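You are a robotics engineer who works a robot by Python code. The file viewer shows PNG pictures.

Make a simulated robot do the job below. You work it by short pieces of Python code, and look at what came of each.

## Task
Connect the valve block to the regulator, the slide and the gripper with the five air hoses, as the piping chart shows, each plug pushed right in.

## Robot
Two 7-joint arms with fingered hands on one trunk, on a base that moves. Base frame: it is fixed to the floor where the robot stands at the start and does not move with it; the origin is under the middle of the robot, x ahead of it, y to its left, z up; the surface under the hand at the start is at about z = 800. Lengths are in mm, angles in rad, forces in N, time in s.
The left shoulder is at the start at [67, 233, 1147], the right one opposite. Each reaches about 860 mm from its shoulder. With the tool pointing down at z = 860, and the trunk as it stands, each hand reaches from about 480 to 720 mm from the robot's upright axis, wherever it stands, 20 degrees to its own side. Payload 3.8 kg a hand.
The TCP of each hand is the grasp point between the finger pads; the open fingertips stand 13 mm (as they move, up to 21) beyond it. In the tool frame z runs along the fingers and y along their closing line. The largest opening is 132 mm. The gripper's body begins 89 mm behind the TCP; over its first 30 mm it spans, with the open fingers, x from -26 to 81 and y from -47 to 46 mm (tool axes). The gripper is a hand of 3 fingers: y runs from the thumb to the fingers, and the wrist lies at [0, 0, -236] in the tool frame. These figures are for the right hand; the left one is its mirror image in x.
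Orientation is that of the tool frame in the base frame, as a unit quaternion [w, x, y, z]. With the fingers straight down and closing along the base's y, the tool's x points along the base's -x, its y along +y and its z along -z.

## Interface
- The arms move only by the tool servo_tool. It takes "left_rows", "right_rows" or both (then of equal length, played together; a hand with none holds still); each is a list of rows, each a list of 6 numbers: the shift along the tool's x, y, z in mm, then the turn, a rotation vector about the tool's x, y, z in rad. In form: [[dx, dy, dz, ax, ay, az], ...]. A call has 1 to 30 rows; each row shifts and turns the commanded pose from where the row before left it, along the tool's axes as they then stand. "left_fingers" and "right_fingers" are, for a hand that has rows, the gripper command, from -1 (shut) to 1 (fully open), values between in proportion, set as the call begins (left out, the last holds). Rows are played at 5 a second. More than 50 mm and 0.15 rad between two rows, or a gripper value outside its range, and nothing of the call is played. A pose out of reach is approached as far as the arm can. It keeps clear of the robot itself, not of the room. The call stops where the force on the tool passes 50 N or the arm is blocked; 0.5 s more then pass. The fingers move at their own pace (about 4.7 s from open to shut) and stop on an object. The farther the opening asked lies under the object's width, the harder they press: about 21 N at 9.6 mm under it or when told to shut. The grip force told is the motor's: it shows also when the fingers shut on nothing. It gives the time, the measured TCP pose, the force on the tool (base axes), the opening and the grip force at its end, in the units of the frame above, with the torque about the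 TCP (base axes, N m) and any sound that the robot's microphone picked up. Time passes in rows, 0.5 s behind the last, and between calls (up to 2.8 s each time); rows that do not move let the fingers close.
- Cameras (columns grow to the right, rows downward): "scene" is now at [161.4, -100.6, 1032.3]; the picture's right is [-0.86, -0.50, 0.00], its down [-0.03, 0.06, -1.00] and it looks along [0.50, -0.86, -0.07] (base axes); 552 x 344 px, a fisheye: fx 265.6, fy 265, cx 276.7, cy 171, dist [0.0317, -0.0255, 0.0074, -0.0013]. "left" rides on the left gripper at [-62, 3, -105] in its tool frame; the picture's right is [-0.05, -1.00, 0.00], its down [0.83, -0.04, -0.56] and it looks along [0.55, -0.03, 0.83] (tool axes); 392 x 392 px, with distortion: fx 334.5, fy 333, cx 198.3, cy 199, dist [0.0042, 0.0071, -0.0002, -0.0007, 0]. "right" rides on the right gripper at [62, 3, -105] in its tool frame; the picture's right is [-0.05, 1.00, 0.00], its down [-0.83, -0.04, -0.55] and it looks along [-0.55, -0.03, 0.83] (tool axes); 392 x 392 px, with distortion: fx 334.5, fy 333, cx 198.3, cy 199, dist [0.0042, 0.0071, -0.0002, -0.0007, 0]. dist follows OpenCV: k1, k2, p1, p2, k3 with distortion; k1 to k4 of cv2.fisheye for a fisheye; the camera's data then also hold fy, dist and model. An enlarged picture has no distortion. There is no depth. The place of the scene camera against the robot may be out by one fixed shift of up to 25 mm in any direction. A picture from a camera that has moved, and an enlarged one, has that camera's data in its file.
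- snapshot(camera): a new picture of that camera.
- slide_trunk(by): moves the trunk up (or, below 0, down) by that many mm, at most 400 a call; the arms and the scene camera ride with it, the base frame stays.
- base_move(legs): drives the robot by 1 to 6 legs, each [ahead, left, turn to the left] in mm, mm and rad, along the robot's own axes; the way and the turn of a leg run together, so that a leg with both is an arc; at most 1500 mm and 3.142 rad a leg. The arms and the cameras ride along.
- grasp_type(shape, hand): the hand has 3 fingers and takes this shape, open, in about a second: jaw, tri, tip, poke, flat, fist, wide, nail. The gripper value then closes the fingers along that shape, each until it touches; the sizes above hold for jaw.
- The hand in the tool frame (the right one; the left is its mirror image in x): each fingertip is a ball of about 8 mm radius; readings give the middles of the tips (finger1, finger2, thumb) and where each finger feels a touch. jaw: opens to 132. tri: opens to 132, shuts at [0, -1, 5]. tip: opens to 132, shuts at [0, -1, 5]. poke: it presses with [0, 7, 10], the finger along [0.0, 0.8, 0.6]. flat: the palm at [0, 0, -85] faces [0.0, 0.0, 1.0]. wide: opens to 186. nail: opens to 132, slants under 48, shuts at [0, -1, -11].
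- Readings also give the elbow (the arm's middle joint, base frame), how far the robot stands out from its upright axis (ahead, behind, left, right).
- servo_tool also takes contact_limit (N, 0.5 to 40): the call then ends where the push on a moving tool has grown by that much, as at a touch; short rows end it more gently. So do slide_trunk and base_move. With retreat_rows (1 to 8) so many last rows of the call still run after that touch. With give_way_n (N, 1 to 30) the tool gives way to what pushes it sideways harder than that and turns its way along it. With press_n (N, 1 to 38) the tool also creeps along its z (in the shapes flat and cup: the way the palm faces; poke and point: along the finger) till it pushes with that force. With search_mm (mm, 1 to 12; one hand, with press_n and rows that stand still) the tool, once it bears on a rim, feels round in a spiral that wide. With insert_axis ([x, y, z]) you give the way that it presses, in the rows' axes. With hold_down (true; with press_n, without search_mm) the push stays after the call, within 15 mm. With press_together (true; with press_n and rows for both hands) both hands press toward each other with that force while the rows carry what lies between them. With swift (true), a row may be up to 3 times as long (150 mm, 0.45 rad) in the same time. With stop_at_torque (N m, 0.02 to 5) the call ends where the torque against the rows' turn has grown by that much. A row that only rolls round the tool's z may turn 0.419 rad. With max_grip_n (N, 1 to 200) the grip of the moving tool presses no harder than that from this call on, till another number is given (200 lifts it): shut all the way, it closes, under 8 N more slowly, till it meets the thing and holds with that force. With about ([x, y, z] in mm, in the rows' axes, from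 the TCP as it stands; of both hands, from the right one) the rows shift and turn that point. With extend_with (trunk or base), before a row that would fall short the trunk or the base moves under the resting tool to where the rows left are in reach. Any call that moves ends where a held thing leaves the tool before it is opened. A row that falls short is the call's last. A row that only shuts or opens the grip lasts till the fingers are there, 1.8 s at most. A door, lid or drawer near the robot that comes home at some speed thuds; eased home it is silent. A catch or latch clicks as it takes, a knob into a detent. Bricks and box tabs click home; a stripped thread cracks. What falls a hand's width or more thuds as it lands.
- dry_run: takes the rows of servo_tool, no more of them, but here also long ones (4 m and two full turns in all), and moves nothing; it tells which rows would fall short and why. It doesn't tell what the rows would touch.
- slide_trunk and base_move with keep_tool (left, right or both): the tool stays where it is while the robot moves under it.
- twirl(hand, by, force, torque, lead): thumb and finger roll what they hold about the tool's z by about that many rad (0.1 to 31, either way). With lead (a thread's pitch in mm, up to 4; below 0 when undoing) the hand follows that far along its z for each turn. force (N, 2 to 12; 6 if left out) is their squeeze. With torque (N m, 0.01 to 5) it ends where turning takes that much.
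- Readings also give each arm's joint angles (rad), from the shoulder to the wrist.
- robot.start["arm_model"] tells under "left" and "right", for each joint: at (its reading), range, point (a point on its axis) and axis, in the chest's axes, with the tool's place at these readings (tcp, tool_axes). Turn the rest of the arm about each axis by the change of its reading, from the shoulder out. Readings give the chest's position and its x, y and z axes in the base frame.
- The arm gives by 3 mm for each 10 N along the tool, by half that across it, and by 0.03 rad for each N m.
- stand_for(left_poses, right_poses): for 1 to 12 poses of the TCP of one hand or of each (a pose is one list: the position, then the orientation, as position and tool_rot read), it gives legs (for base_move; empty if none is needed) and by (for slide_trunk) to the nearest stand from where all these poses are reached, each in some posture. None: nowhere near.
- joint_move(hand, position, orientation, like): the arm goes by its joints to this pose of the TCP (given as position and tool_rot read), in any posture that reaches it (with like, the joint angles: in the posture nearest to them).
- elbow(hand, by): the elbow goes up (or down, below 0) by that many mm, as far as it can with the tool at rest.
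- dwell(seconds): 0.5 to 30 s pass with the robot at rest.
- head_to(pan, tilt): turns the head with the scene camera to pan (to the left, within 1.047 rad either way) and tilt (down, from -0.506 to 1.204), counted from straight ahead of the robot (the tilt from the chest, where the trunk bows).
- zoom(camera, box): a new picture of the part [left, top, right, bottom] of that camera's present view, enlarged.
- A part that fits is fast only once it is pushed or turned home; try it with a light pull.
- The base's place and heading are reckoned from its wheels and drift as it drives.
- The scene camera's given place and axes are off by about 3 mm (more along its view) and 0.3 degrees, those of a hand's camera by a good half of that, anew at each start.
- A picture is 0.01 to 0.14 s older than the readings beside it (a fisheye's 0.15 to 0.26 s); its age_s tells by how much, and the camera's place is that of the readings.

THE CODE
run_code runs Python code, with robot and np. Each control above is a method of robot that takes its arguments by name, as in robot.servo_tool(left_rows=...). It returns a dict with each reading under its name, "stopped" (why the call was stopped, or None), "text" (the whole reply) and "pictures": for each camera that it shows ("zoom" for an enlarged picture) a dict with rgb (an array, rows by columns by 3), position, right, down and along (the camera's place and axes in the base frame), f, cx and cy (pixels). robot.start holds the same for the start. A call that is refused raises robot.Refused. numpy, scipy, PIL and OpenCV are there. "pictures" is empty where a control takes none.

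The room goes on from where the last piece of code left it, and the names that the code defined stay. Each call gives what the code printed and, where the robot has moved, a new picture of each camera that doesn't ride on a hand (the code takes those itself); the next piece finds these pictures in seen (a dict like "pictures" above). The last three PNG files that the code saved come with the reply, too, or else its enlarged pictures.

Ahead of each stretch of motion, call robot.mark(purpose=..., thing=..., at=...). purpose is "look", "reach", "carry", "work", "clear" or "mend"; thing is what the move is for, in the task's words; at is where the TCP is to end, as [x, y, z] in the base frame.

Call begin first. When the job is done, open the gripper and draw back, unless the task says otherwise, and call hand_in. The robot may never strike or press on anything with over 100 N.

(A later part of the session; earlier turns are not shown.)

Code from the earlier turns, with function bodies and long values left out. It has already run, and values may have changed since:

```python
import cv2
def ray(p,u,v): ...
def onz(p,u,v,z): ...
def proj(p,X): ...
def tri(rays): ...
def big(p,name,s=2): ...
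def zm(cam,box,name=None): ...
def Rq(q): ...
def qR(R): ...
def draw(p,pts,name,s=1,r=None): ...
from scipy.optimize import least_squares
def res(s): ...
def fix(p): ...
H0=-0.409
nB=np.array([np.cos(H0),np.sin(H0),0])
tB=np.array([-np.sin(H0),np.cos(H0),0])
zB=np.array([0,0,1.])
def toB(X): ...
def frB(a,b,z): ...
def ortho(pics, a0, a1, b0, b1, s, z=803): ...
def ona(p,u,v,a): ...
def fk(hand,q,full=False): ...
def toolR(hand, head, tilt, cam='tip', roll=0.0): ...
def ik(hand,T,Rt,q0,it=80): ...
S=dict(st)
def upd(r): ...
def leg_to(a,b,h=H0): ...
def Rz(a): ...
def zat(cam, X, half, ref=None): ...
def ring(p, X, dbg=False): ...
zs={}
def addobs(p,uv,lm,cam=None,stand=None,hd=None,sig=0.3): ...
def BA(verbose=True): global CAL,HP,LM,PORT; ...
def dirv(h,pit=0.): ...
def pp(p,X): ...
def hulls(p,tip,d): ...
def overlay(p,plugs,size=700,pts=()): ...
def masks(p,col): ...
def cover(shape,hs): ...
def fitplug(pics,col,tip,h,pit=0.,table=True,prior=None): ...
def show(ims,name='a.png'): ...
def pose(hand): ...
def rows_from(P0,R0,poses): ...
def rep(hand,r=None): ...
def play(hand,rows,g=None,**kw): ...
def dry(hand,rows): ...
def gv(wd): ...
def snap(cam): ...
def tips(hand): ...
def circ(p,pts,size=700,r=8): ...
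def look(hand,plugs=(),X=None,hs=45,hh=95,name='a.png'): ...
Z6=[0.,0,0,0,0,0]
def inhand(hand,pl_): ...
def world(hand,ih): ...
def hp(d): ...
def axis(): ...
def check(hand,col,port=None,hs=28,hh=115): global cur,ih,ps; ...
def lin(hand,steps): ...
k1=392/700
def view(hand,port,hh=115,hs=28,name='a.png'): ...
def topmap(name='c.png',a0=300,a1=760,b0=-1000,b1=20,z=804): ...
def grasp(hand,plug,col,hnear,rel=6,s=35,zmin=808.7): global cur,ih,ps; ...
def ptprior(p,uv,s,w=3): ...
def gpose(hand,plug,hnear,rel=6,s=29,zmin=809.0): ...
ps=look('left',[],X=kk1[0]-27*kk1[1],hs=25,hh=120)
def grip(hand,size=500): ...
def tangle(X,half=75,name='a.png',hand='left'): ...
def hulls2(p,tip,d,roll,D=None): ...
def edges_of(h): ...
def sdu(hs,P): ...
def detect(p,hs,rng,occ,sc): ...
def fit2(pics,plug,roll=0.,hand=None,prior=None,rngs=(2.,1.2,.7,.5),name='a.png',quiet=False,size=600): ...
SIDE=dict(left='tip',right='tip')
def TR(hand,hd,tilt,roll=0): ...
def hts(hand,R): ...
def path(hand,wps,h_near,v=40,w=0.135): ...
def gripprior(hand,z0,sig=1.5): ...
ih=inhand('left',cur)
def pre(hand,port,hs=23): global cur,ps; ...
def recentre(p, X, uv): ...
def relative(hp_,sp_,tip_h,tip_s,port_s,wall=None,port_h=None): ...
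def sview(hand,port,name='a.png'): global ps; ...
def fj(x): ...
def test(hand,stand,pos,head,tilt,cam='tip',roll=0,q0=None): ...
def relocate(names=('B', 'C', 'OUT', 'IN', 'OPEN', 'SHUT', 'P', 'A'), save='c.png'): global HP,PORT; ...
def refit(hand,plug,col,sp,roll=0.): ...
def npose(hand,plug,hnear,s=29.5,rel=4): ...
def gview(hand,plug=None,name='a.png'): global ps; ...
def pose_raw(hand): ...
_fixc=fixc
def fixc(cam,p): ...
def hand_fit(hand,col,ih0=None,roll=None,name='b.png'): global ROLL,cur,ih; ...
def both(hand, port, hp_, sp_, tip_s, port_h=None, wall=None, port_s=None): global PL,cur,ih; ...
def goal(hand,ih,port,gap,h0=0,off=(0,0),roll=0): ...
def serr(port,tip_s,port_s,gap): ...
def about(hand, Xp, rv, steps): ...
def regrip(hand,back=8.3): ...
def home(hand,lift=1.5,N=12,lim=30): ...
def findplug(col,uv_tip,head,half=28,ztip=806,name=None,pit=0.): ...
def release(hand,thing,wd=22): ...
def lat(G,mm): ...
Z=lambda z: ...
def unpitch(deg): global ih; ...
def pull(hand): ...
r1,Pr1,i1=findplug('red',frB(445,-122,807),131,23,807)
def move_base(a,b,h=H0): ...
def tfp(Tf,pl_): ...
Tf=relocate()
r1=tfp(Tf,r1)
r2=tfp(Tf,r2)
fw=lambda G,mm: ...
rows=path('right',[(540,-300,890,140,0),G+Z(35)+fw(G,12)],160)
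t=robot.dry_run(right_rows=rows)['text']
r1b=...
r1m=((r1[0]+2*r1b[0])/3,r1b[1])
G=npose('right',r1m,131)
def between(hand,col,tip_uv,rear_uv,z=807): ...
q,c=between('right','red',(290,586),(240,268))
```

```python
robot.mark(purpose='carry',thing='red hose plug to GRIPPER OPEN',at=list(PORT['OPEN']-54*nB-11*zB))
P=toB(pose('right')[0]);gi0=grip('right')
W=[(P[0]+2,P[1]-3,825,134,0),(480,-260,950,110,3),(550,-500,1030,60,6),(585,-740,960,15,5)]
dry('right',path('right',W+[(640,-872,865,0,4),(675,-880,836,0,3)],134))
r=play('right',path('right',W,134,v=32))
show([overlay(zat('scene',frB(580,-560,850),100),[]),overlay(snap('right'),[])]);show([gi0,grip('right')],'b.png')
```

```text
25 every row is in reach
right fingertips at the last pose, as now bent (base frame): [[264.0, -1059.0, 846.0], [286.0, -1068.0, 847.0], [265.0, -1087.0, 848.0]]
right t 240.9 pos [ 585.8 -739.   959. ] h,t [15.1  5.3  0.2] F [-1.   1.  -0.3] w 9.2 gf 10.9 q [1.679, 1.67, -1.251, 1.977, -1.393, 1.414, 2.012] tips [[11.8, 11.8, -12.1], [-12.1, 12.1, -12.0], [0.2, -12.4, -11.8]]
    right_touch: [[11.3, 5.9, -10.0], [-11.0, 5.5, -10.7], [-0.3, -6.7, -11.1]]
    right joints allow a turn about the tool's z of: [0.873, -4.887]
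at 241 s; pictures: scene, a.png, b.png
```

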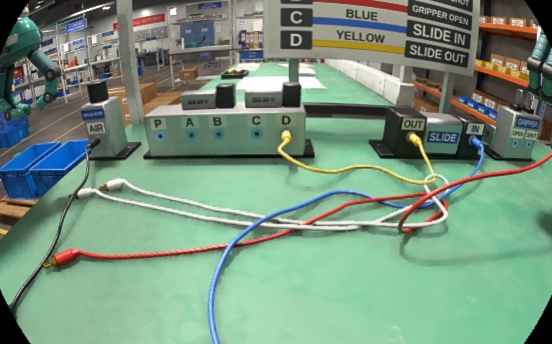

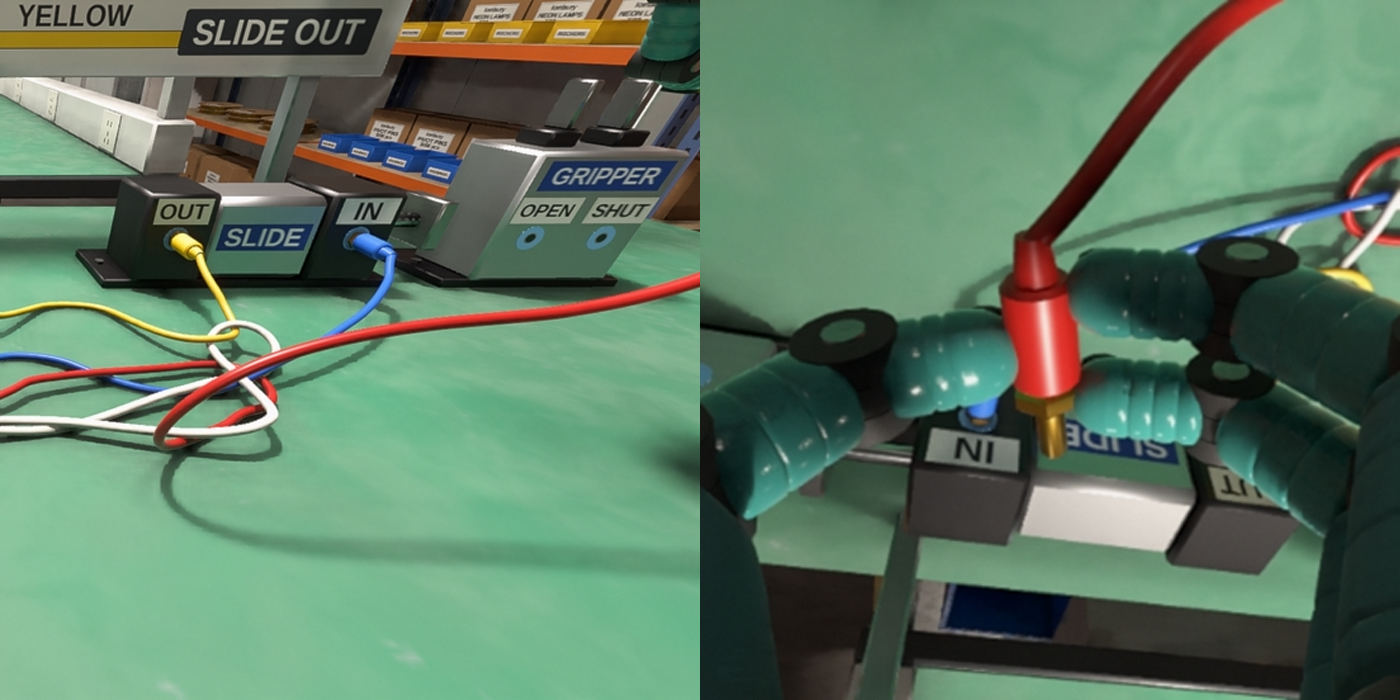

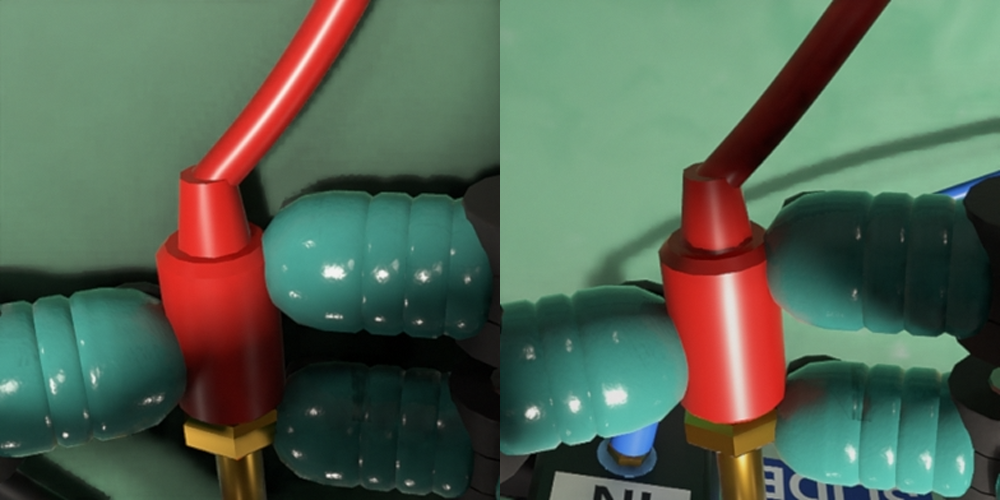

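```python
pb=toB(PORT['OPEN']);print(pb)
r=play('right',path('right',[(630,pb[1]+12,870,0,2),(686,pb[1],835,0,0)],15,v=25))
hand_fit('right','red',(np.array([-29.5,-.3,-12.]),np.array([-1.,0.02,0])))
def rview(port):
    global ps
    c=world('right',ih);ps=[zat('right',(c[0]+PORT[port])/2,45),zat('scene',PORT[port]-15*axis(),23)];show([overlay(p,[c],pts=[PORT[port]]) for p in ps])
rview('OPEN')
```

```text
[ 727.801 -879.052  846.88 ]
right t 244.0 pos [ 685.3 -879.4  834.9] h,t [ 0.  -0.2 -0. ] F [-0.1 -0.1  0. ] w 9.2 gf 10.8 q [1.529, 1.351, -1.405, 1.133, -1.381, 1.314, 1.672] tips [[11.8, 11.8, -12.1], [-12.1, 12.1, -12.0], [0.2, -12.4, -11.8]]
    right_touch: [[10.4, 6.1, -9.8], [-10.8, 6.0, -11.2], [0.1, -7.2, -11.2]]
    right joints allow a turn about the tool's z of: [1.222, -4.538]
in hand: tip [-27.1   0.  -14.1] dir [-0.999  0.03  -0.03 ]
fit 0.077 cam dev [ 0.7 -0.9 -0.5]
at 246 s; pictures: scene, b.png, a.png
```

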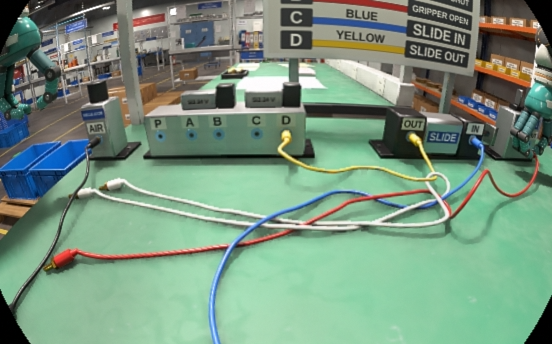

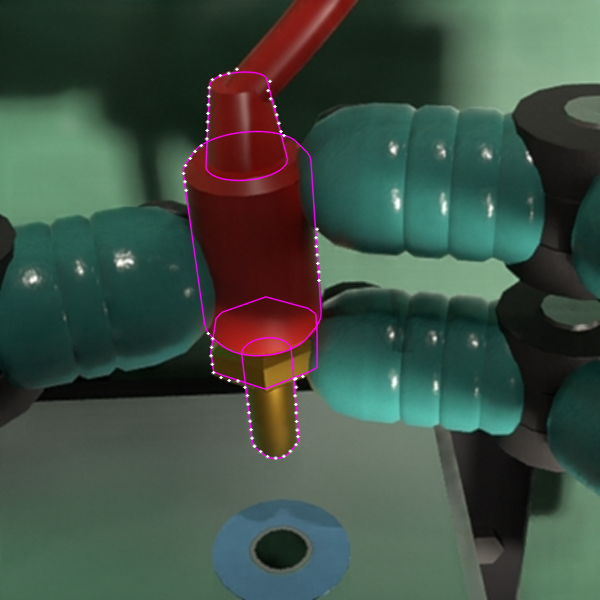

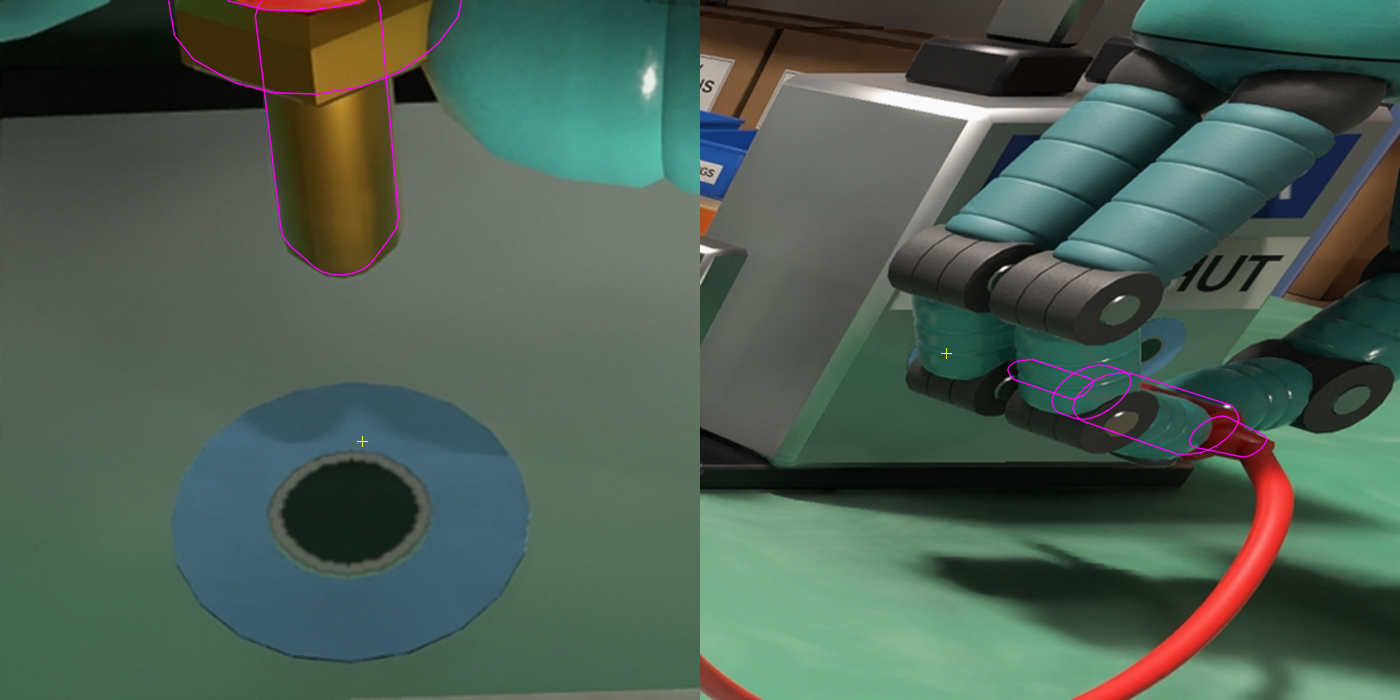

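```python
def ringpts(p,uv):
    hsv=cv2.cvtColor(cv2.GaussianBlur(p['rgb'],(3,3),0),cv2.COLOR_RGB2HSV);m=((hsv[...,0]>90)&(hsv[...,0]<110)&(hsv[...,1]>75)).astype(np.uint8)
    cs,_=cv2.findContours(m,cv2.RETR_EXTERNAL,cv2.CHAIN_APPROX_NONE);return [c for c in cs if cv2.pointPolygonTest(c,(float(uv[0]),float(uv[1])),False)>0][0][:,0].astype(float)
def ringR(p,uv,a):
    X=np.array([toB(ona(p,*q,a)) for q in ringpts(p,uv)[::3]])[:,1:];so=least_squares(lambda x:np.linalg.norm(X-x[:2],axis=1)-x[2],np.r_[X.mean(0),9],loss='cauchy',f_scale=.1)
    return so.x+[0,0,.45*np.linalg.norm(frB(a,*so.x[:2])-p['position'])/p['f']]
for nm in('C','D','OUT','IN'):
    p=dict(zs[nm][0]);p['hd']=-.395;print(nm,ringR(_fixc('scene',p),zs[nm][1],730.6))
for a_ in(728,731,734): print(a_,ringR(ps[0],(350*k1,513*k1),a_))
print('foot',toB(onz(ps[0],0,118*k1,808)),toB(onz(ps[0],430*k1,102*k1,808)),'tip',toB(world('right',ih)[0]))
```

```text
C [-349.781  846.729    9.417]
D [-394.65   846.761    9.434]
OUT [-604.21   846.648    9.555]
IN [-744.123  846.566    9.732]
728 [-879.757  851.743    9.215]
731 [-879.889  849.056    9.484]
734 [-880.02   846.368    9.752]
foot [ 736.68  -903.683  808.   ] [ 736.795 -874.501  808.   ] tip [ 712.407 -879.355  848.88 ]
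at 246 s; pictures: none, as the robot has not moved
```

```python
n=axis();cur=world('right',ih)
robot.mark(purpose='work',thing='red hose plug into GRIPPER OPEN',at=list(pose('right')[0]+26*n))
r=play('right',about('right',cur[0],np.radians(-1.9)*zB,[3*n-.5*tB,5*n,5*n,3*n]),contact_limit=4)
rview('OPEN')
```

```text
right t 246.7 pos [ 701.  -878.9  833. ] h,t [-1.6 -0.2  0.1] F [-0.4 -0.2 -0.2] w 9.2 gf 11.0 q [1.545, 1.292, -1.403, 1.035, -1.381, 1.332, 1.665] tips [[11.8, 11.8, -12.1], [-12.1, 12.1, -12.0], [0.2, -12.4, -11.8]]
    right_touch: [[10.8, 5.7, -10.2], [-10.8, 6.0, -11.7], [-0.1, -6.6, -11.4]]
    right joints allow a turn about the tool's z of: [1.222, -4.538]
at 247 s; pictures: scene, a.png
```

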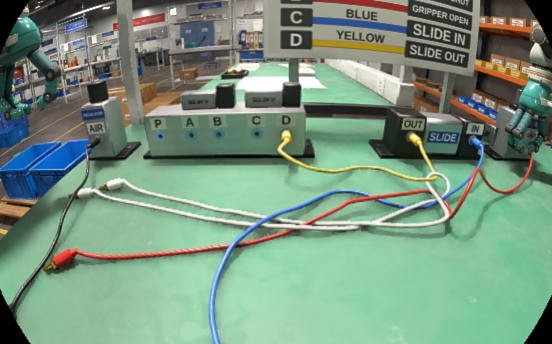

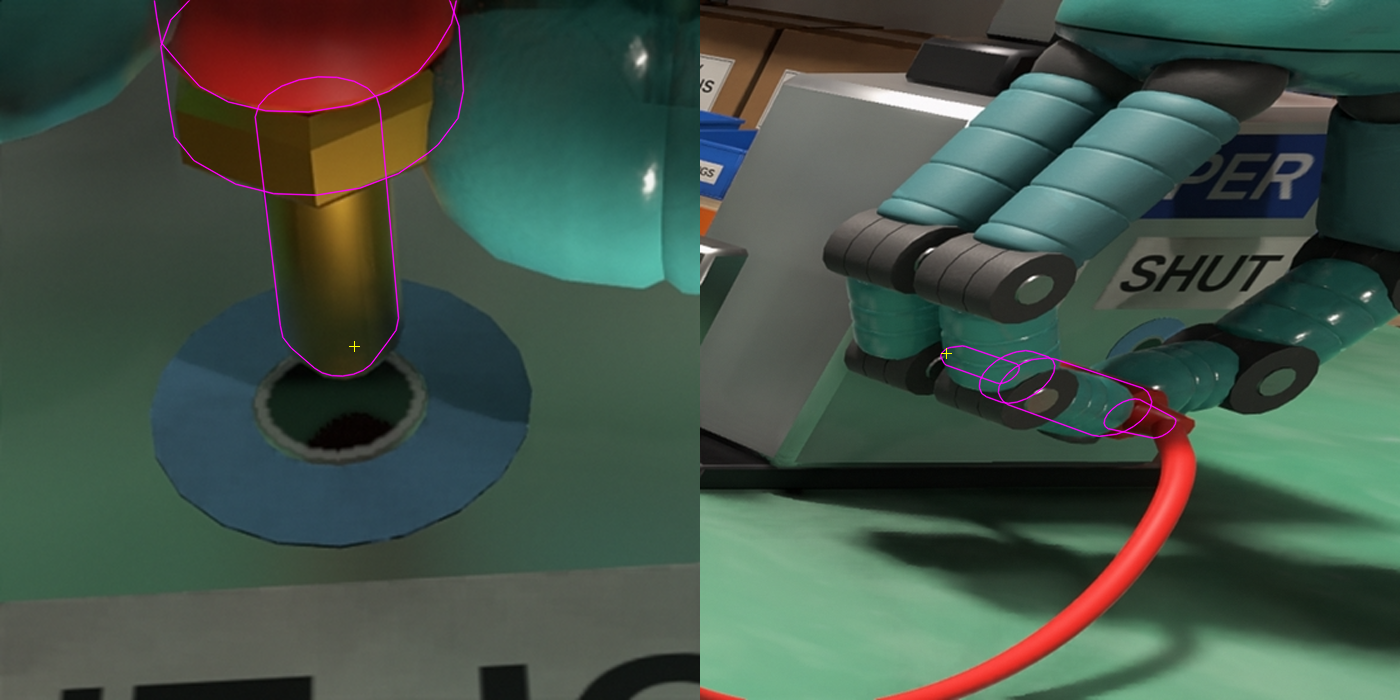

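```python
r=play('right',lin('right',[1.8*n]*9),contact_limit=8)
rview('OPEN')
```

```text
STOPPED stopped in row 9 (right hand): the force on the tool changed by as much as was asked; the commanded pose now lies on the row's line, as far along as the tool got
right t 249.1 pos [ 711.5 -879.1  834.8] h,t [-1.6 -0.1 -0.1] F [-3.4  0.4  0.1] w 9.1 gf 11.3 q [1.553, 1.248, -1.4, 0.955, -1.382, 1.346, 1.63] tips [[11.8, 11.8, -12.1], [-12.1, 12.1, -12.0], [0.2, -12.4, -11.8]]
    right_touch: [[10.7, 6.4, -9.4], [-12.8, 10.1, -11.8], [-0.5, -7.1, -11.3]]
    right joints allow a turn about the tool's z of: [1.396, -4.538]
    stopped in row 9 (right hand): the force on the tool changed by as much as was asked; the commanded pose now lies on the row's line, as far along as the tool got
at 249 s; pictures: scene, a.png
```

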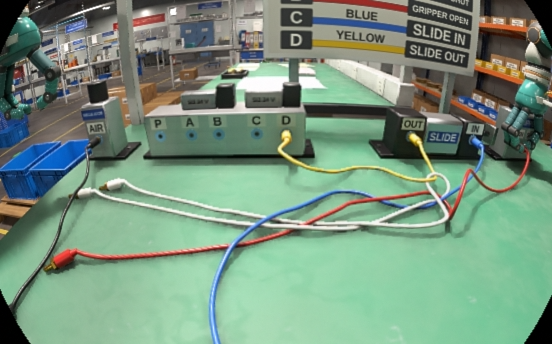

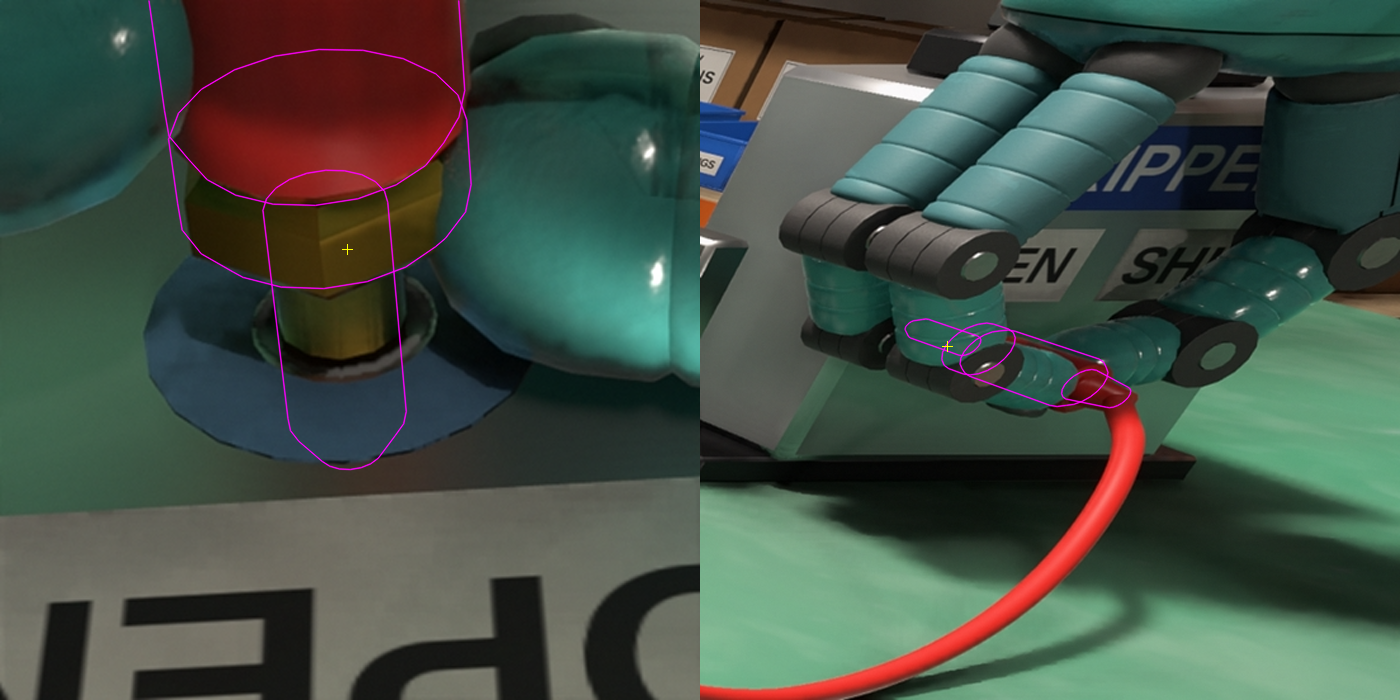

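```python
regrip('right',9.);rview('OPEN');print(S.get('right_touch'))
```

```text
right t 250.6 pos [ 701.9 -879.   834.3] h,t [-1.6 -0.1 -0.1] F [ 0.4  1.1 -0.3] w 12.8 gf 0.0 q [1.543, 1.286, -1.4, 1.025, -1.384, 1.333, 1.662] tips [[12.3, 13.9, -11.3], [-12.0, 14.3, -10.5], [-0.8, -16.8, -11.9]]
    right joints allow a turn about the tool's z of: [1.222, -4.538]
right t 251.9 pos [ 701.6 -879.3  834. ] h,t [-1.6 -0.2 -0. ] F [-0.9 -0.8 -0.8] w 6.7 gf 15.7 q [1.543, 1.286, -1.4, 1.023, -1.382, 1.335, 1.662] tips [[12.4, 7.7, -10.0], [-11.4, 11.2, -12.4], [0.5, -13.6, -11.6]]
    left_mean force: [0.06, 0.12, 0.05]
    right_mean force: [0.0, -0.04, 0.43]
    right_touch: [[5.5, 5.3, -10.0], [-12.1, 5.8, -11.0], [0.1, -8.2, -10.6]]
    right joints allow a turn about the tool's z of: [1.222, -4.538]
[[5.5, 5.3, -10.0], [-12.1, 5.8, -11.0], [0.1, -8.2, -10.6]]
at 252 s; pictures: scene, a.png
```

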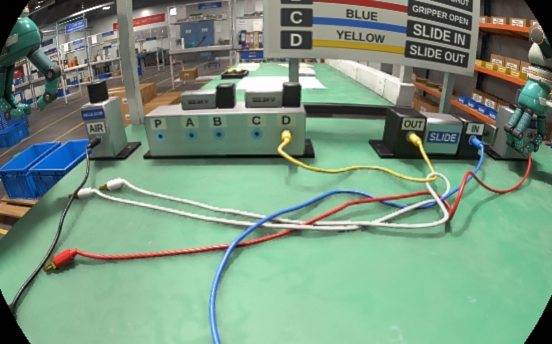

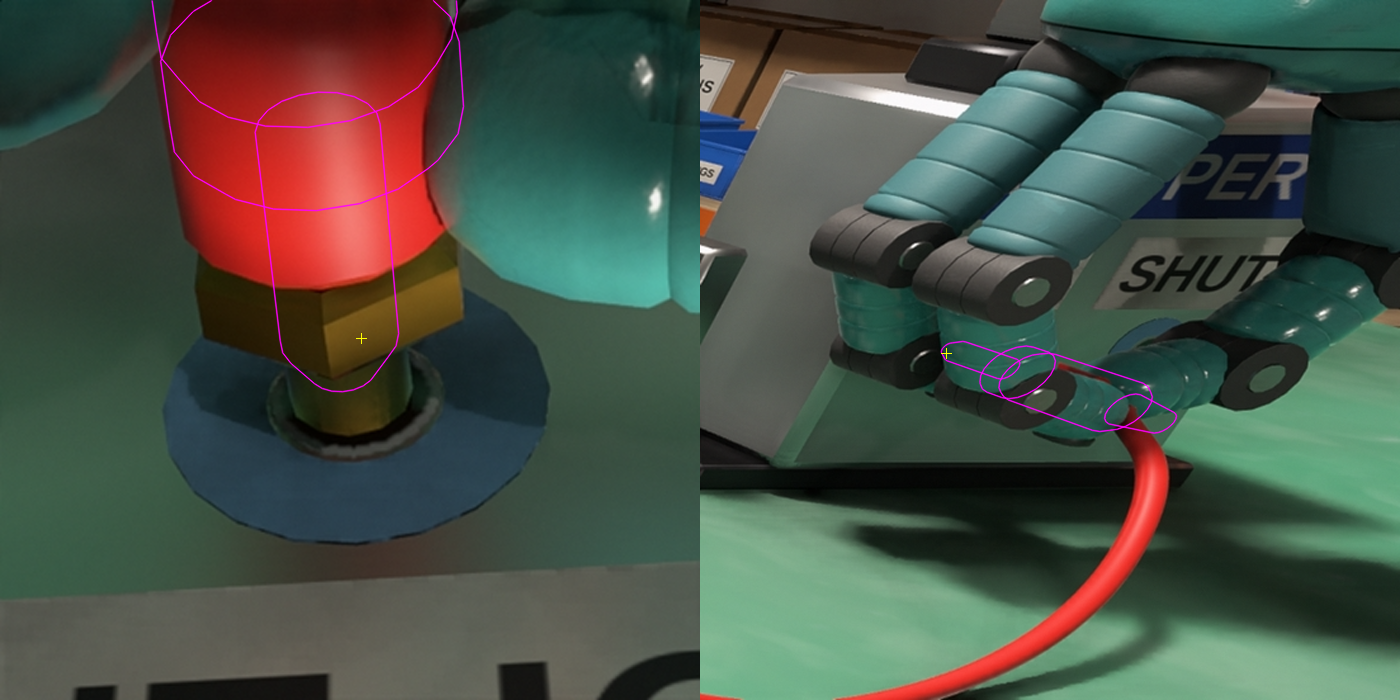

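```python
ok=home('right',lift=.6,N=11);print(ok)
if ok: pull('right')
rview('OPEN')
```

```text
right t 254.7 pos [ 709.3 -881.   835. ] h,t [-1.6 -0.7 -0. ] F [-25.1   4.3   3.6] w 5.8 gf 15.9 q [1.555, 1.23, -1.398, 0.923, -1.382, 1.361, 1.618] tips [[12.4, 7.7, -10.0], [-12.0, 12.4, -11.0], [0.5, -13.2, -11.2]]
    right_touch: [[7.2, 6.0, -9.6], [-11.6, 6.9, -10.5], [-0.2, -7.4, -11.6]]
    right joints allow a turn about the tool's z of: [1.396, -4.538]
    heard: snap
True
right t 255.8 pos [ 708.4 -878.2  835.8] h,t [-1.6  0.   0. ] F [ 3.4 -0.9  0. ] w 5.1 gf 16.1 q [1.548, 1.267, -1.395, 0.99, -1.386, 1.34, 1.649] tips [[12.4, 7.7, -10.0], [-12.0, 12.4, -11.0], [0.5, -13.2, -11.2]]
    right_touch: [[4.9, 5.8, -10.2], [-11.7, 5.5, -10.2], [0.3, -5.9, -11.2]]
    right joints allow a turn about the tool's z of: [1.396, -4.538]
pull 3.4 N; moved -0.9
at 256 s; pictures: scene, a.png
```

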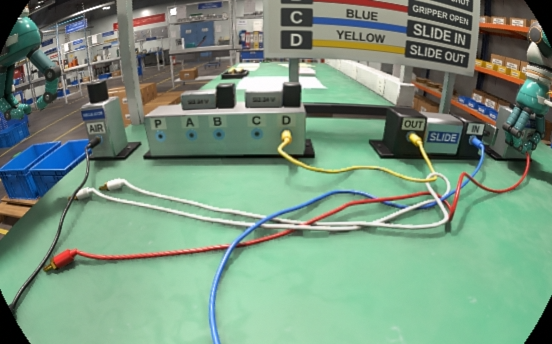

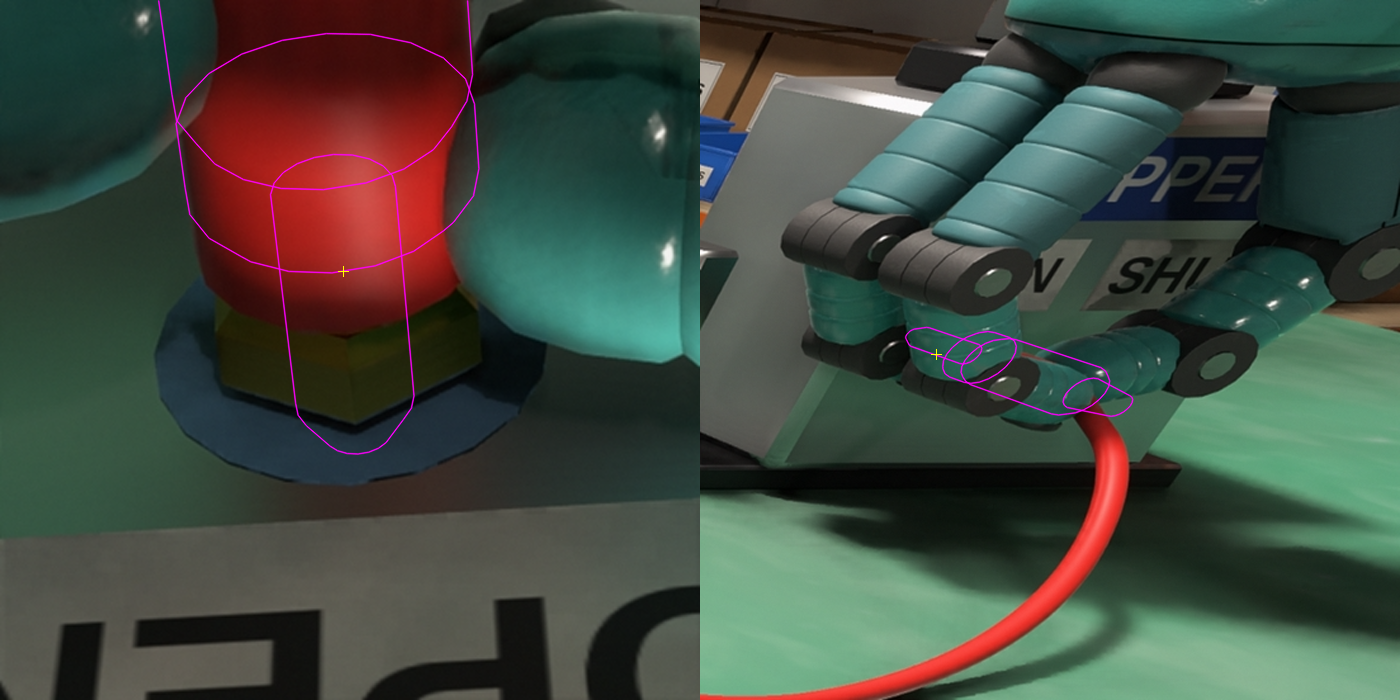

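```python
U=release('right','red hose plug')
robot.mark(purpose='reach',thing='blue hose plug',at=list(frB(378,-368,798)))
r=play('right',path('right',[U,(610,-720,950,35,3,0)],0,v=35))
for stand in[(80,-380),(80,-330),(90,-330),(70,-350),(100,-350)]:
    print(stand,test('right',stand,(378,-368,797),235,-4,'rear'),test('right',stand,(712,-351,836),0,2,'rear',-15))
for stand in[(150,-280),(150,-240),(160,-300,10),(150,-330,15),(150,-380,20)]: print(stand,test('right',stand,(650,-135,797),110,0,'rear'))
topmap();show([overlay(zat('scene',PORT['OPEN']-15*n,23),[],500),overlay(snap('right'),[],500)])
```

```text
right t 256.9 pos [ 706.3 -878.8  834.9] h,t [-1.7 -0.2 -0. ] F [ 0.1 -0.3 -0.1] w 22.0 gf 0.0 q [1.548, 1.265, -1.395, 0.984, -1.384, 1.344, 1.644] tips [[12.0, 20.2, -11.1], [-12.6, 19.2, -10.9], [0.9, -20.0, -12.0]]
    left_mean force: [-0.29, -0.36, -0.15]
    right_mean force: [0.56, -0.73, 0.05]
    right joints allow a turn about the tool's z of: [1.396, -4.538]
right t 259.2 pos [ 610.3 -717.7  949.3] h,t [34.8  3.  -0.1] F [0.3 0.1 0.7] w 22.8 gf 0.0 q [1.724, 1.541, -1.3, 1.864, -1.389, 1.447, 1.679] tips [[12.0, 18.8, -10.4], [-12.6, 19.2, -10.9], [0.9, -20.0, -12.0]]
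    right joints allow a turn about the tool's z of: [1.222, -4.538]
(80, -380) [ 1.85  0.58 -1.66  2.18 -1.86  1.23 -0.48] err 0.000 margin 0.33 [ 1.94  0.07 -1.61  0.43 -1.52  1.53  2.33] err 0.092 margin 0.40
(80, -330) [ 1.78  0.74 -1.64  2.3  -1.91  1.26 -0.53] err 0.000 margin 0.21 [ 1.91 -0.01 -1.57  0.13 -1.57  1.53  2.11] err 0.011 margin 0.09
(90, -330) [ 1.78  0.73 -1.65  2.33 -1.93  1.26 -0.49] err 0.000 margin 0.18 [ 1.92  0.13 -1.63  0.45 -1.52  1.52  2.28] err 0.000 margin 0.41
(70, -350) [ 1.81  0.68 -1.64  2.23 -1.88  1.24 -0.54] err 0.000 margin 0.28 [ 1.92  0.12 -1.6   0.43 -1.54  1.53  2.29] err 0.074 margin 0.40
(100, -350) [ 1.82  0.65 -1.67  2.31 -1.92  1.25 -0.42] err 0.000 margin 0.21 [ 1.93  0.09 -1.63  0.44 -1.51  1.53  2.31] err 0.000 margin 0.40
(150, -280) [ 1.91  0.08 -1.57  0.88 -1.46  1.31  0.83] err 0.000 margin 0.49
(150, -240) [ 1.89  0.23 -1.59  1.09 -1.48  1.29  0.89] err 0.000 margin 0.64
(160, -300, 10) [ 1.88  0.31 -1.59  1.14 -1.49  1.28  1.04] err 0.000 margin 0.71
(150, -330, 15) [ 1.87  0.33 -1.59  1.08 -1.47  1.28  1.04] err 0.000 margin 0.73
(150, -380, 20) [ 1.86  0.28 -1.57  0.94 -1.46  1.3   1.04] err 0.000 margin 0.68
at 259 s; pictures: scene, c.png, a.png
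```

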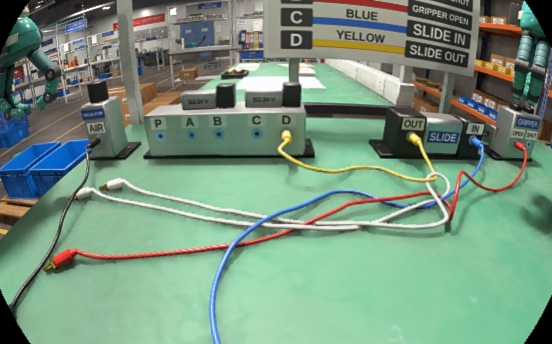

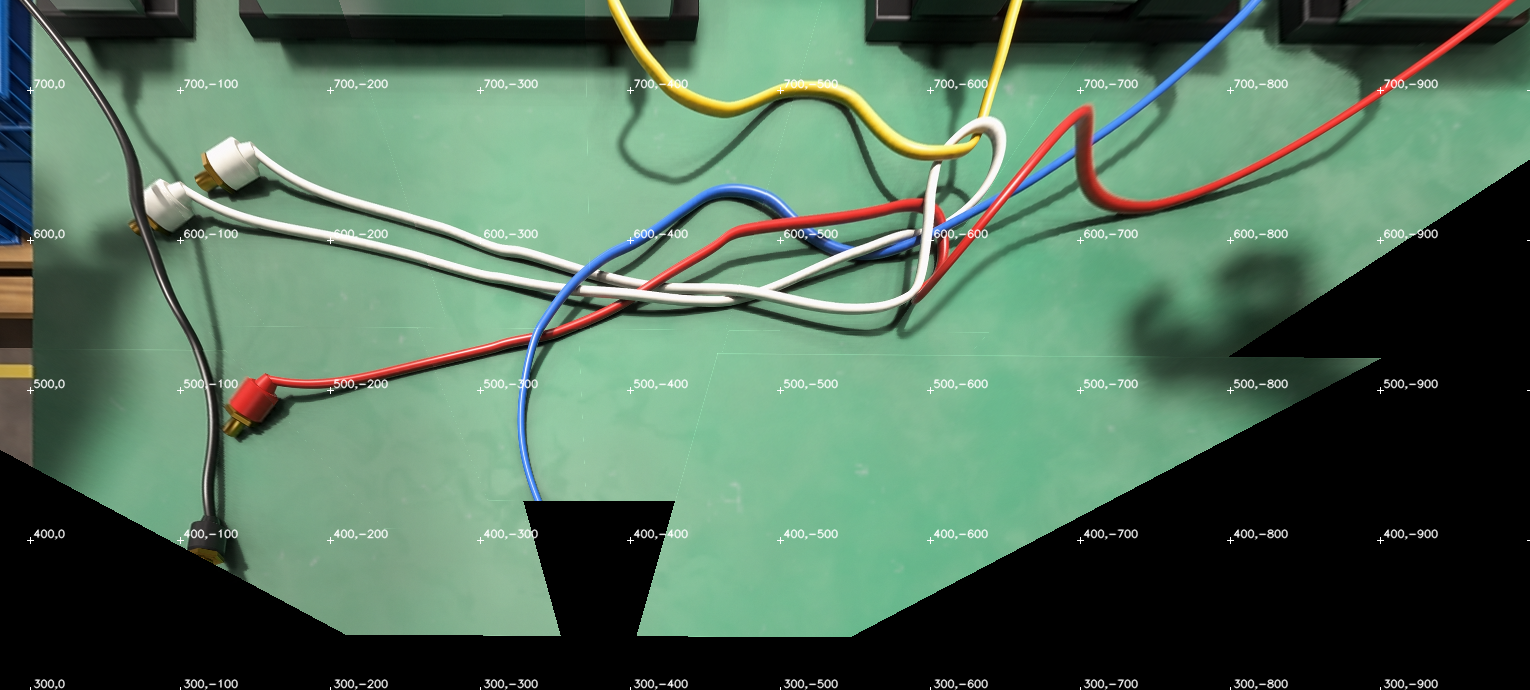

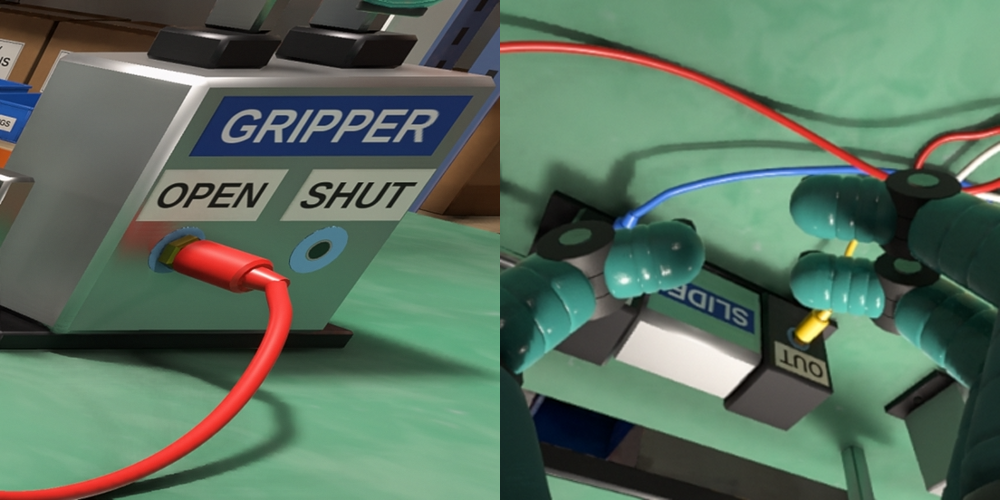

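```python
move_base(78,-368);Tf=relocate(('B','C','A','P','SHUT'))
b1,Pb1,i1=findplug('blue',frB(362,-393,806),235,44,pit=-.1);show([i1,overlay(snap('scene'),[b1],500)],'b.png')
```

```text
stand [  81. -366.    0.] -0.414
drift [-3.6  0.6  0. ] [1.4 3.7] res 1.35 ['B', 'C', 'A', 'P', 'SHUT']
plug tip [ 361.88  -391.494  805.964] head -119.8 pitch -6.0 score -243
plug tip [ 361.7 -391.2  806.8] head -121.0 pitch -3.0 med res 0.024 124
at 260 s; pictures: scene, c.png, b.png
```

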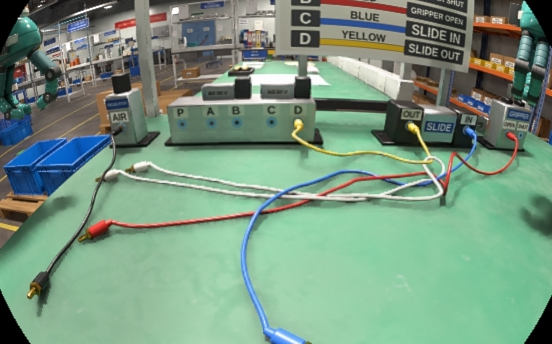

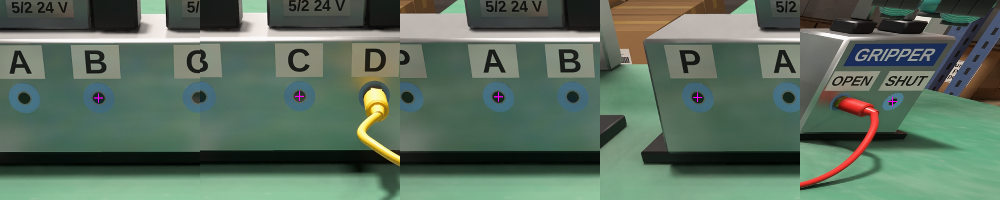

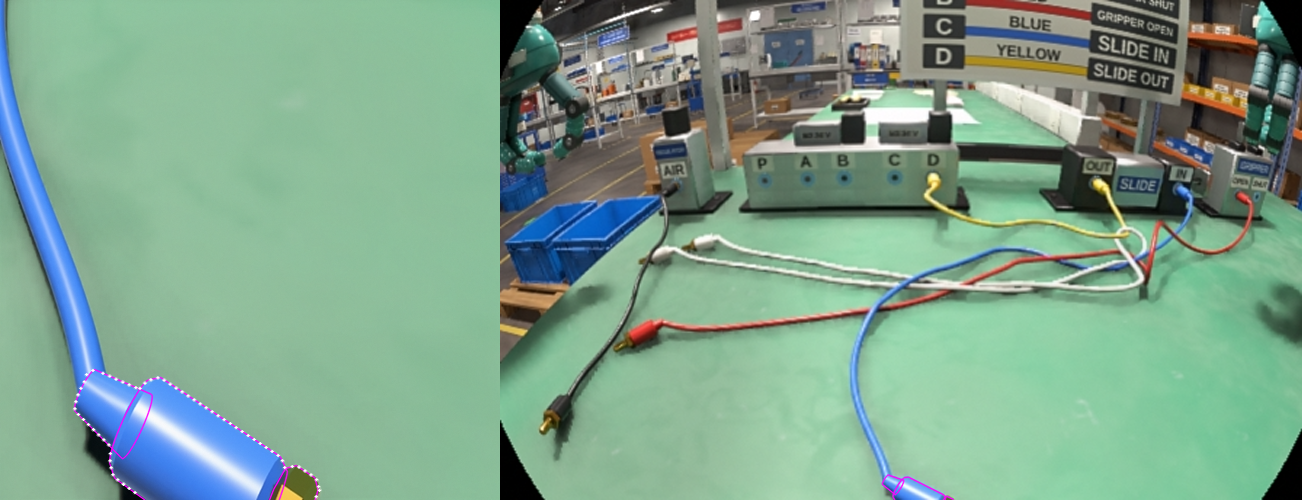

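```python
G=npose('right',b1,235);print(G)
rows=path('right',[(470,-500,910,140,0),G+Z(35)],35);t=robot.dry_run(right_rows=rows)['text'];print(len(rows),t)
dry('right',path('right',[(470,-500,910,140,0),G+Z(35),G],35))
if t.startswith('every'):
    r=play('right',rows);b1b=refit('right',b1,'blue',Pb1);inhand('right',b1b);inhand('right',b1)
```

```text
[ 377.337 -366.229  796.268  239.01     0.       0.   ]
28 every row is in reach
right fingertips at the last pose, as now bent (base frame): [[222.0, -495.0, 841.0], [203.0, -509.0, 841.0], [190.0, -470.0, 842.0]]
29 every row is in reach
right fingertips at the last pose, as now bent (base frame): [[222.0, -495.0, 806.0], [203.0, -509.0, 806.0], [190.0, -470.0, 807.0]]
right t 266.3 pos [ 378.8 -364.8  829.8] h,t [-121.    -0.2    0.2] F [0.4 0.1 0.2] w 22.8 gf 0.2 q [1.761, 0.602, -1.456, 2.183, -1.752, 1.447, -0.634] tips [[12.0, 18.8, -10.4], [-12.6, 19.2, -10.9], [0.9, -20.0, -12.0]]
    right joints allow a turn about the tool's z of: [3.84, -2.269]
plug tip [ 362.475 -389.808  808.469] head -121.3 pitch 0.2 score -573
plug tip [ 362.3 -390.2  806.8] head -121.1 pitch -3.0 med res 0.058 210
in hand: tip [-30.3  -1.2  22.9] dir [-0.999 -0.001  0.049]
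in hand: tip [-31.5  -1.1  22.9] dir [-0.999  0.001  0.049]
at 266 s; pictures: scene, a.png
```

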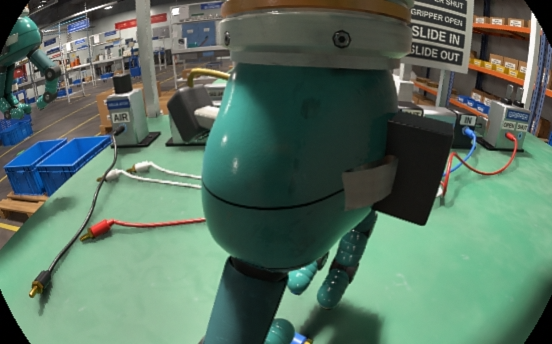

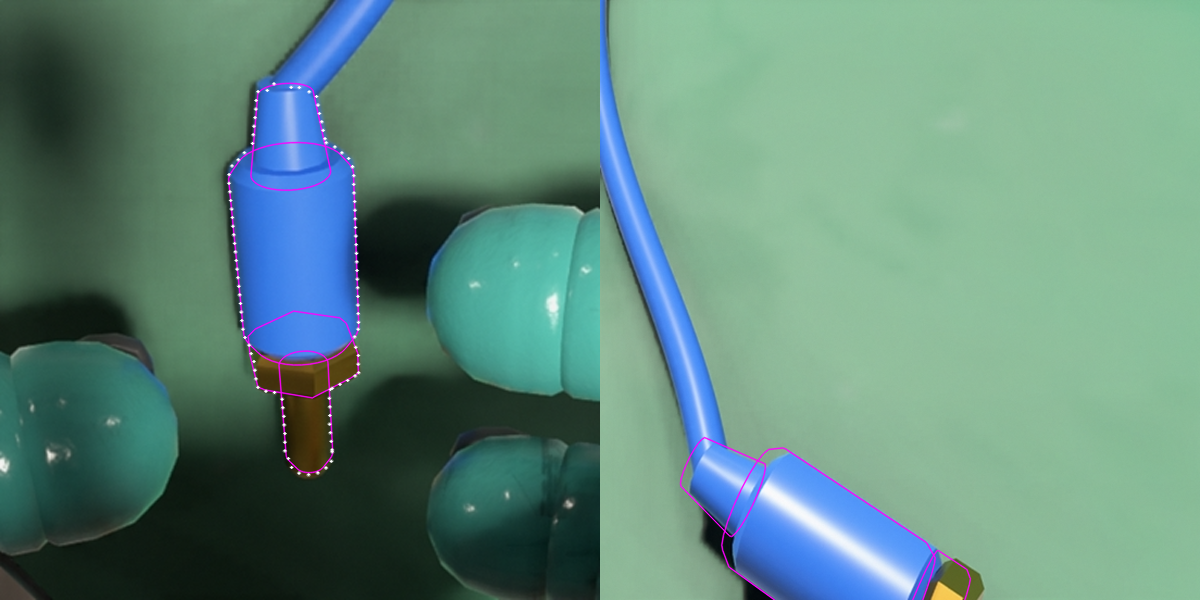

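```python
G=npose('right',b1b,235)
r=play('right',path('right',[G+Z(.8)],235,v=6),contact_limit=5)
gview('right',b1b)
```

```text
right t 268.1 pos [ 377.1 -366.7  798.7] h,t [-121.2    0.2   -0.2] F [ 1.1 -0.5 -0.5] w 22.8 gf 0.1 q [1.716, 0.581, -1.522, 2.149, -1.824, 1.401, -0.639] tips [[12.0, 18.8, -10.4], [-12.6, 19.2, -10.9], [0.9, -20.0, -12.0]]
    right joints allow a turn about the tool's z of: [3.84, -2.443]
in hand: tip [-27.8  -0.5  -8. ] dir [-0.998  0.001  0.056]
at 268 s; pictures: scene, a.png
```

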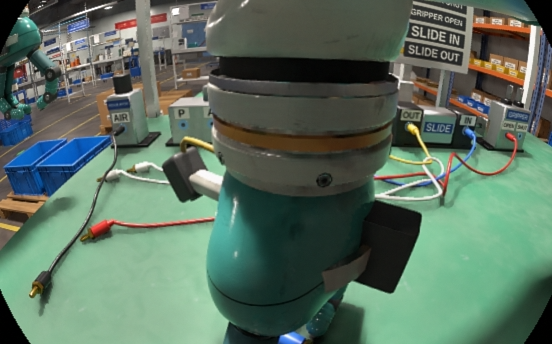

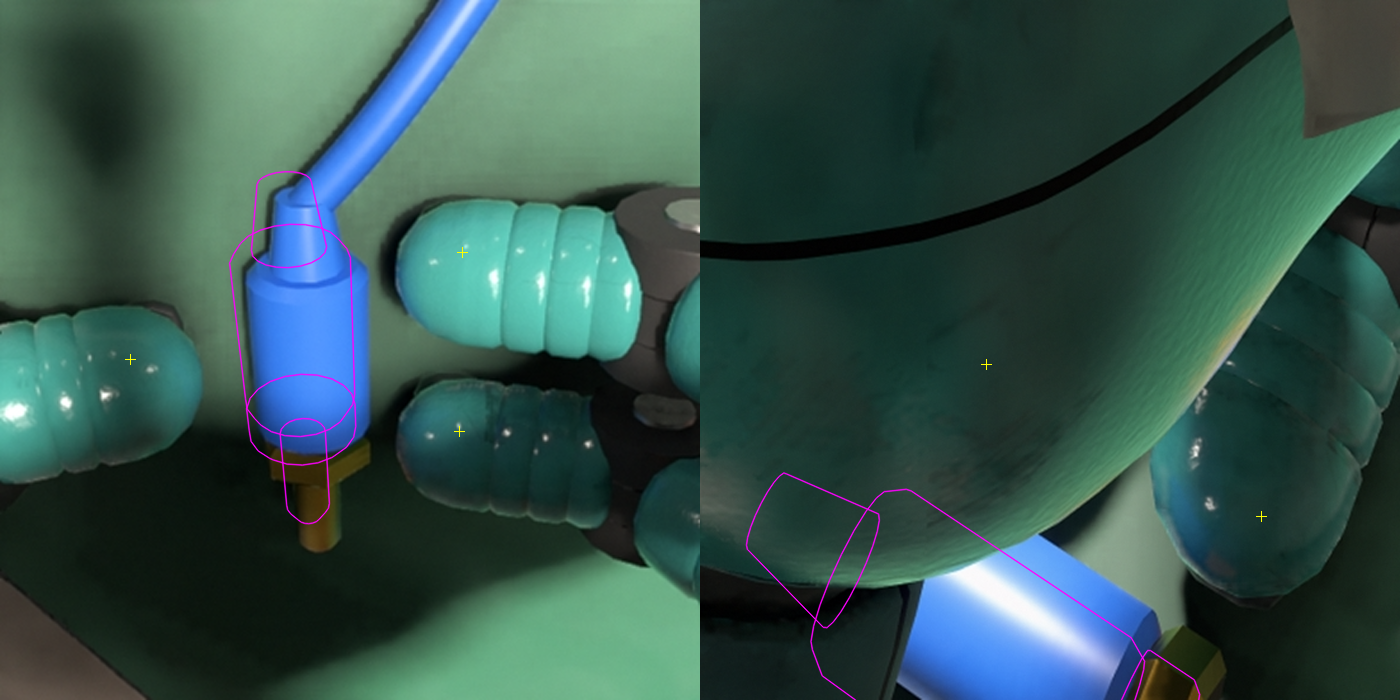

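```python
r=play('right',[[-1.8,.8,.6,0,0,0]]+[Z6]*3,-1,max_grip_n=11)
gview('right')
```

```text
right t 269.4 pos [ 376.6 -368.6  796.9] h,t [-121.2    0.2   -0.2] F [0.5 0.6 0.6] w 11.0 gf 10.9 q [1.712, 0.586, -1.524, 2.154, -1.829, 1.4, -0.639] tips [[12.0, 12.1, -11.5], [-12.2, 11.5, -12.6], [-0.2, -14.4, -13.1]]
    left_mean force: [0.21, 0.27, 0.15]
    right_mean force: [-0.06, -0.22, 1.1]
    right_touch: [[11.7, 5.9, -10.6], [-10.5, 6.4, -13.1], [-0.8, -7.5, -11.9]]
    right joints allow a turn about the tool's z of: [3.84, -2.443]
at 269 s; pictures: scene, a.png
```

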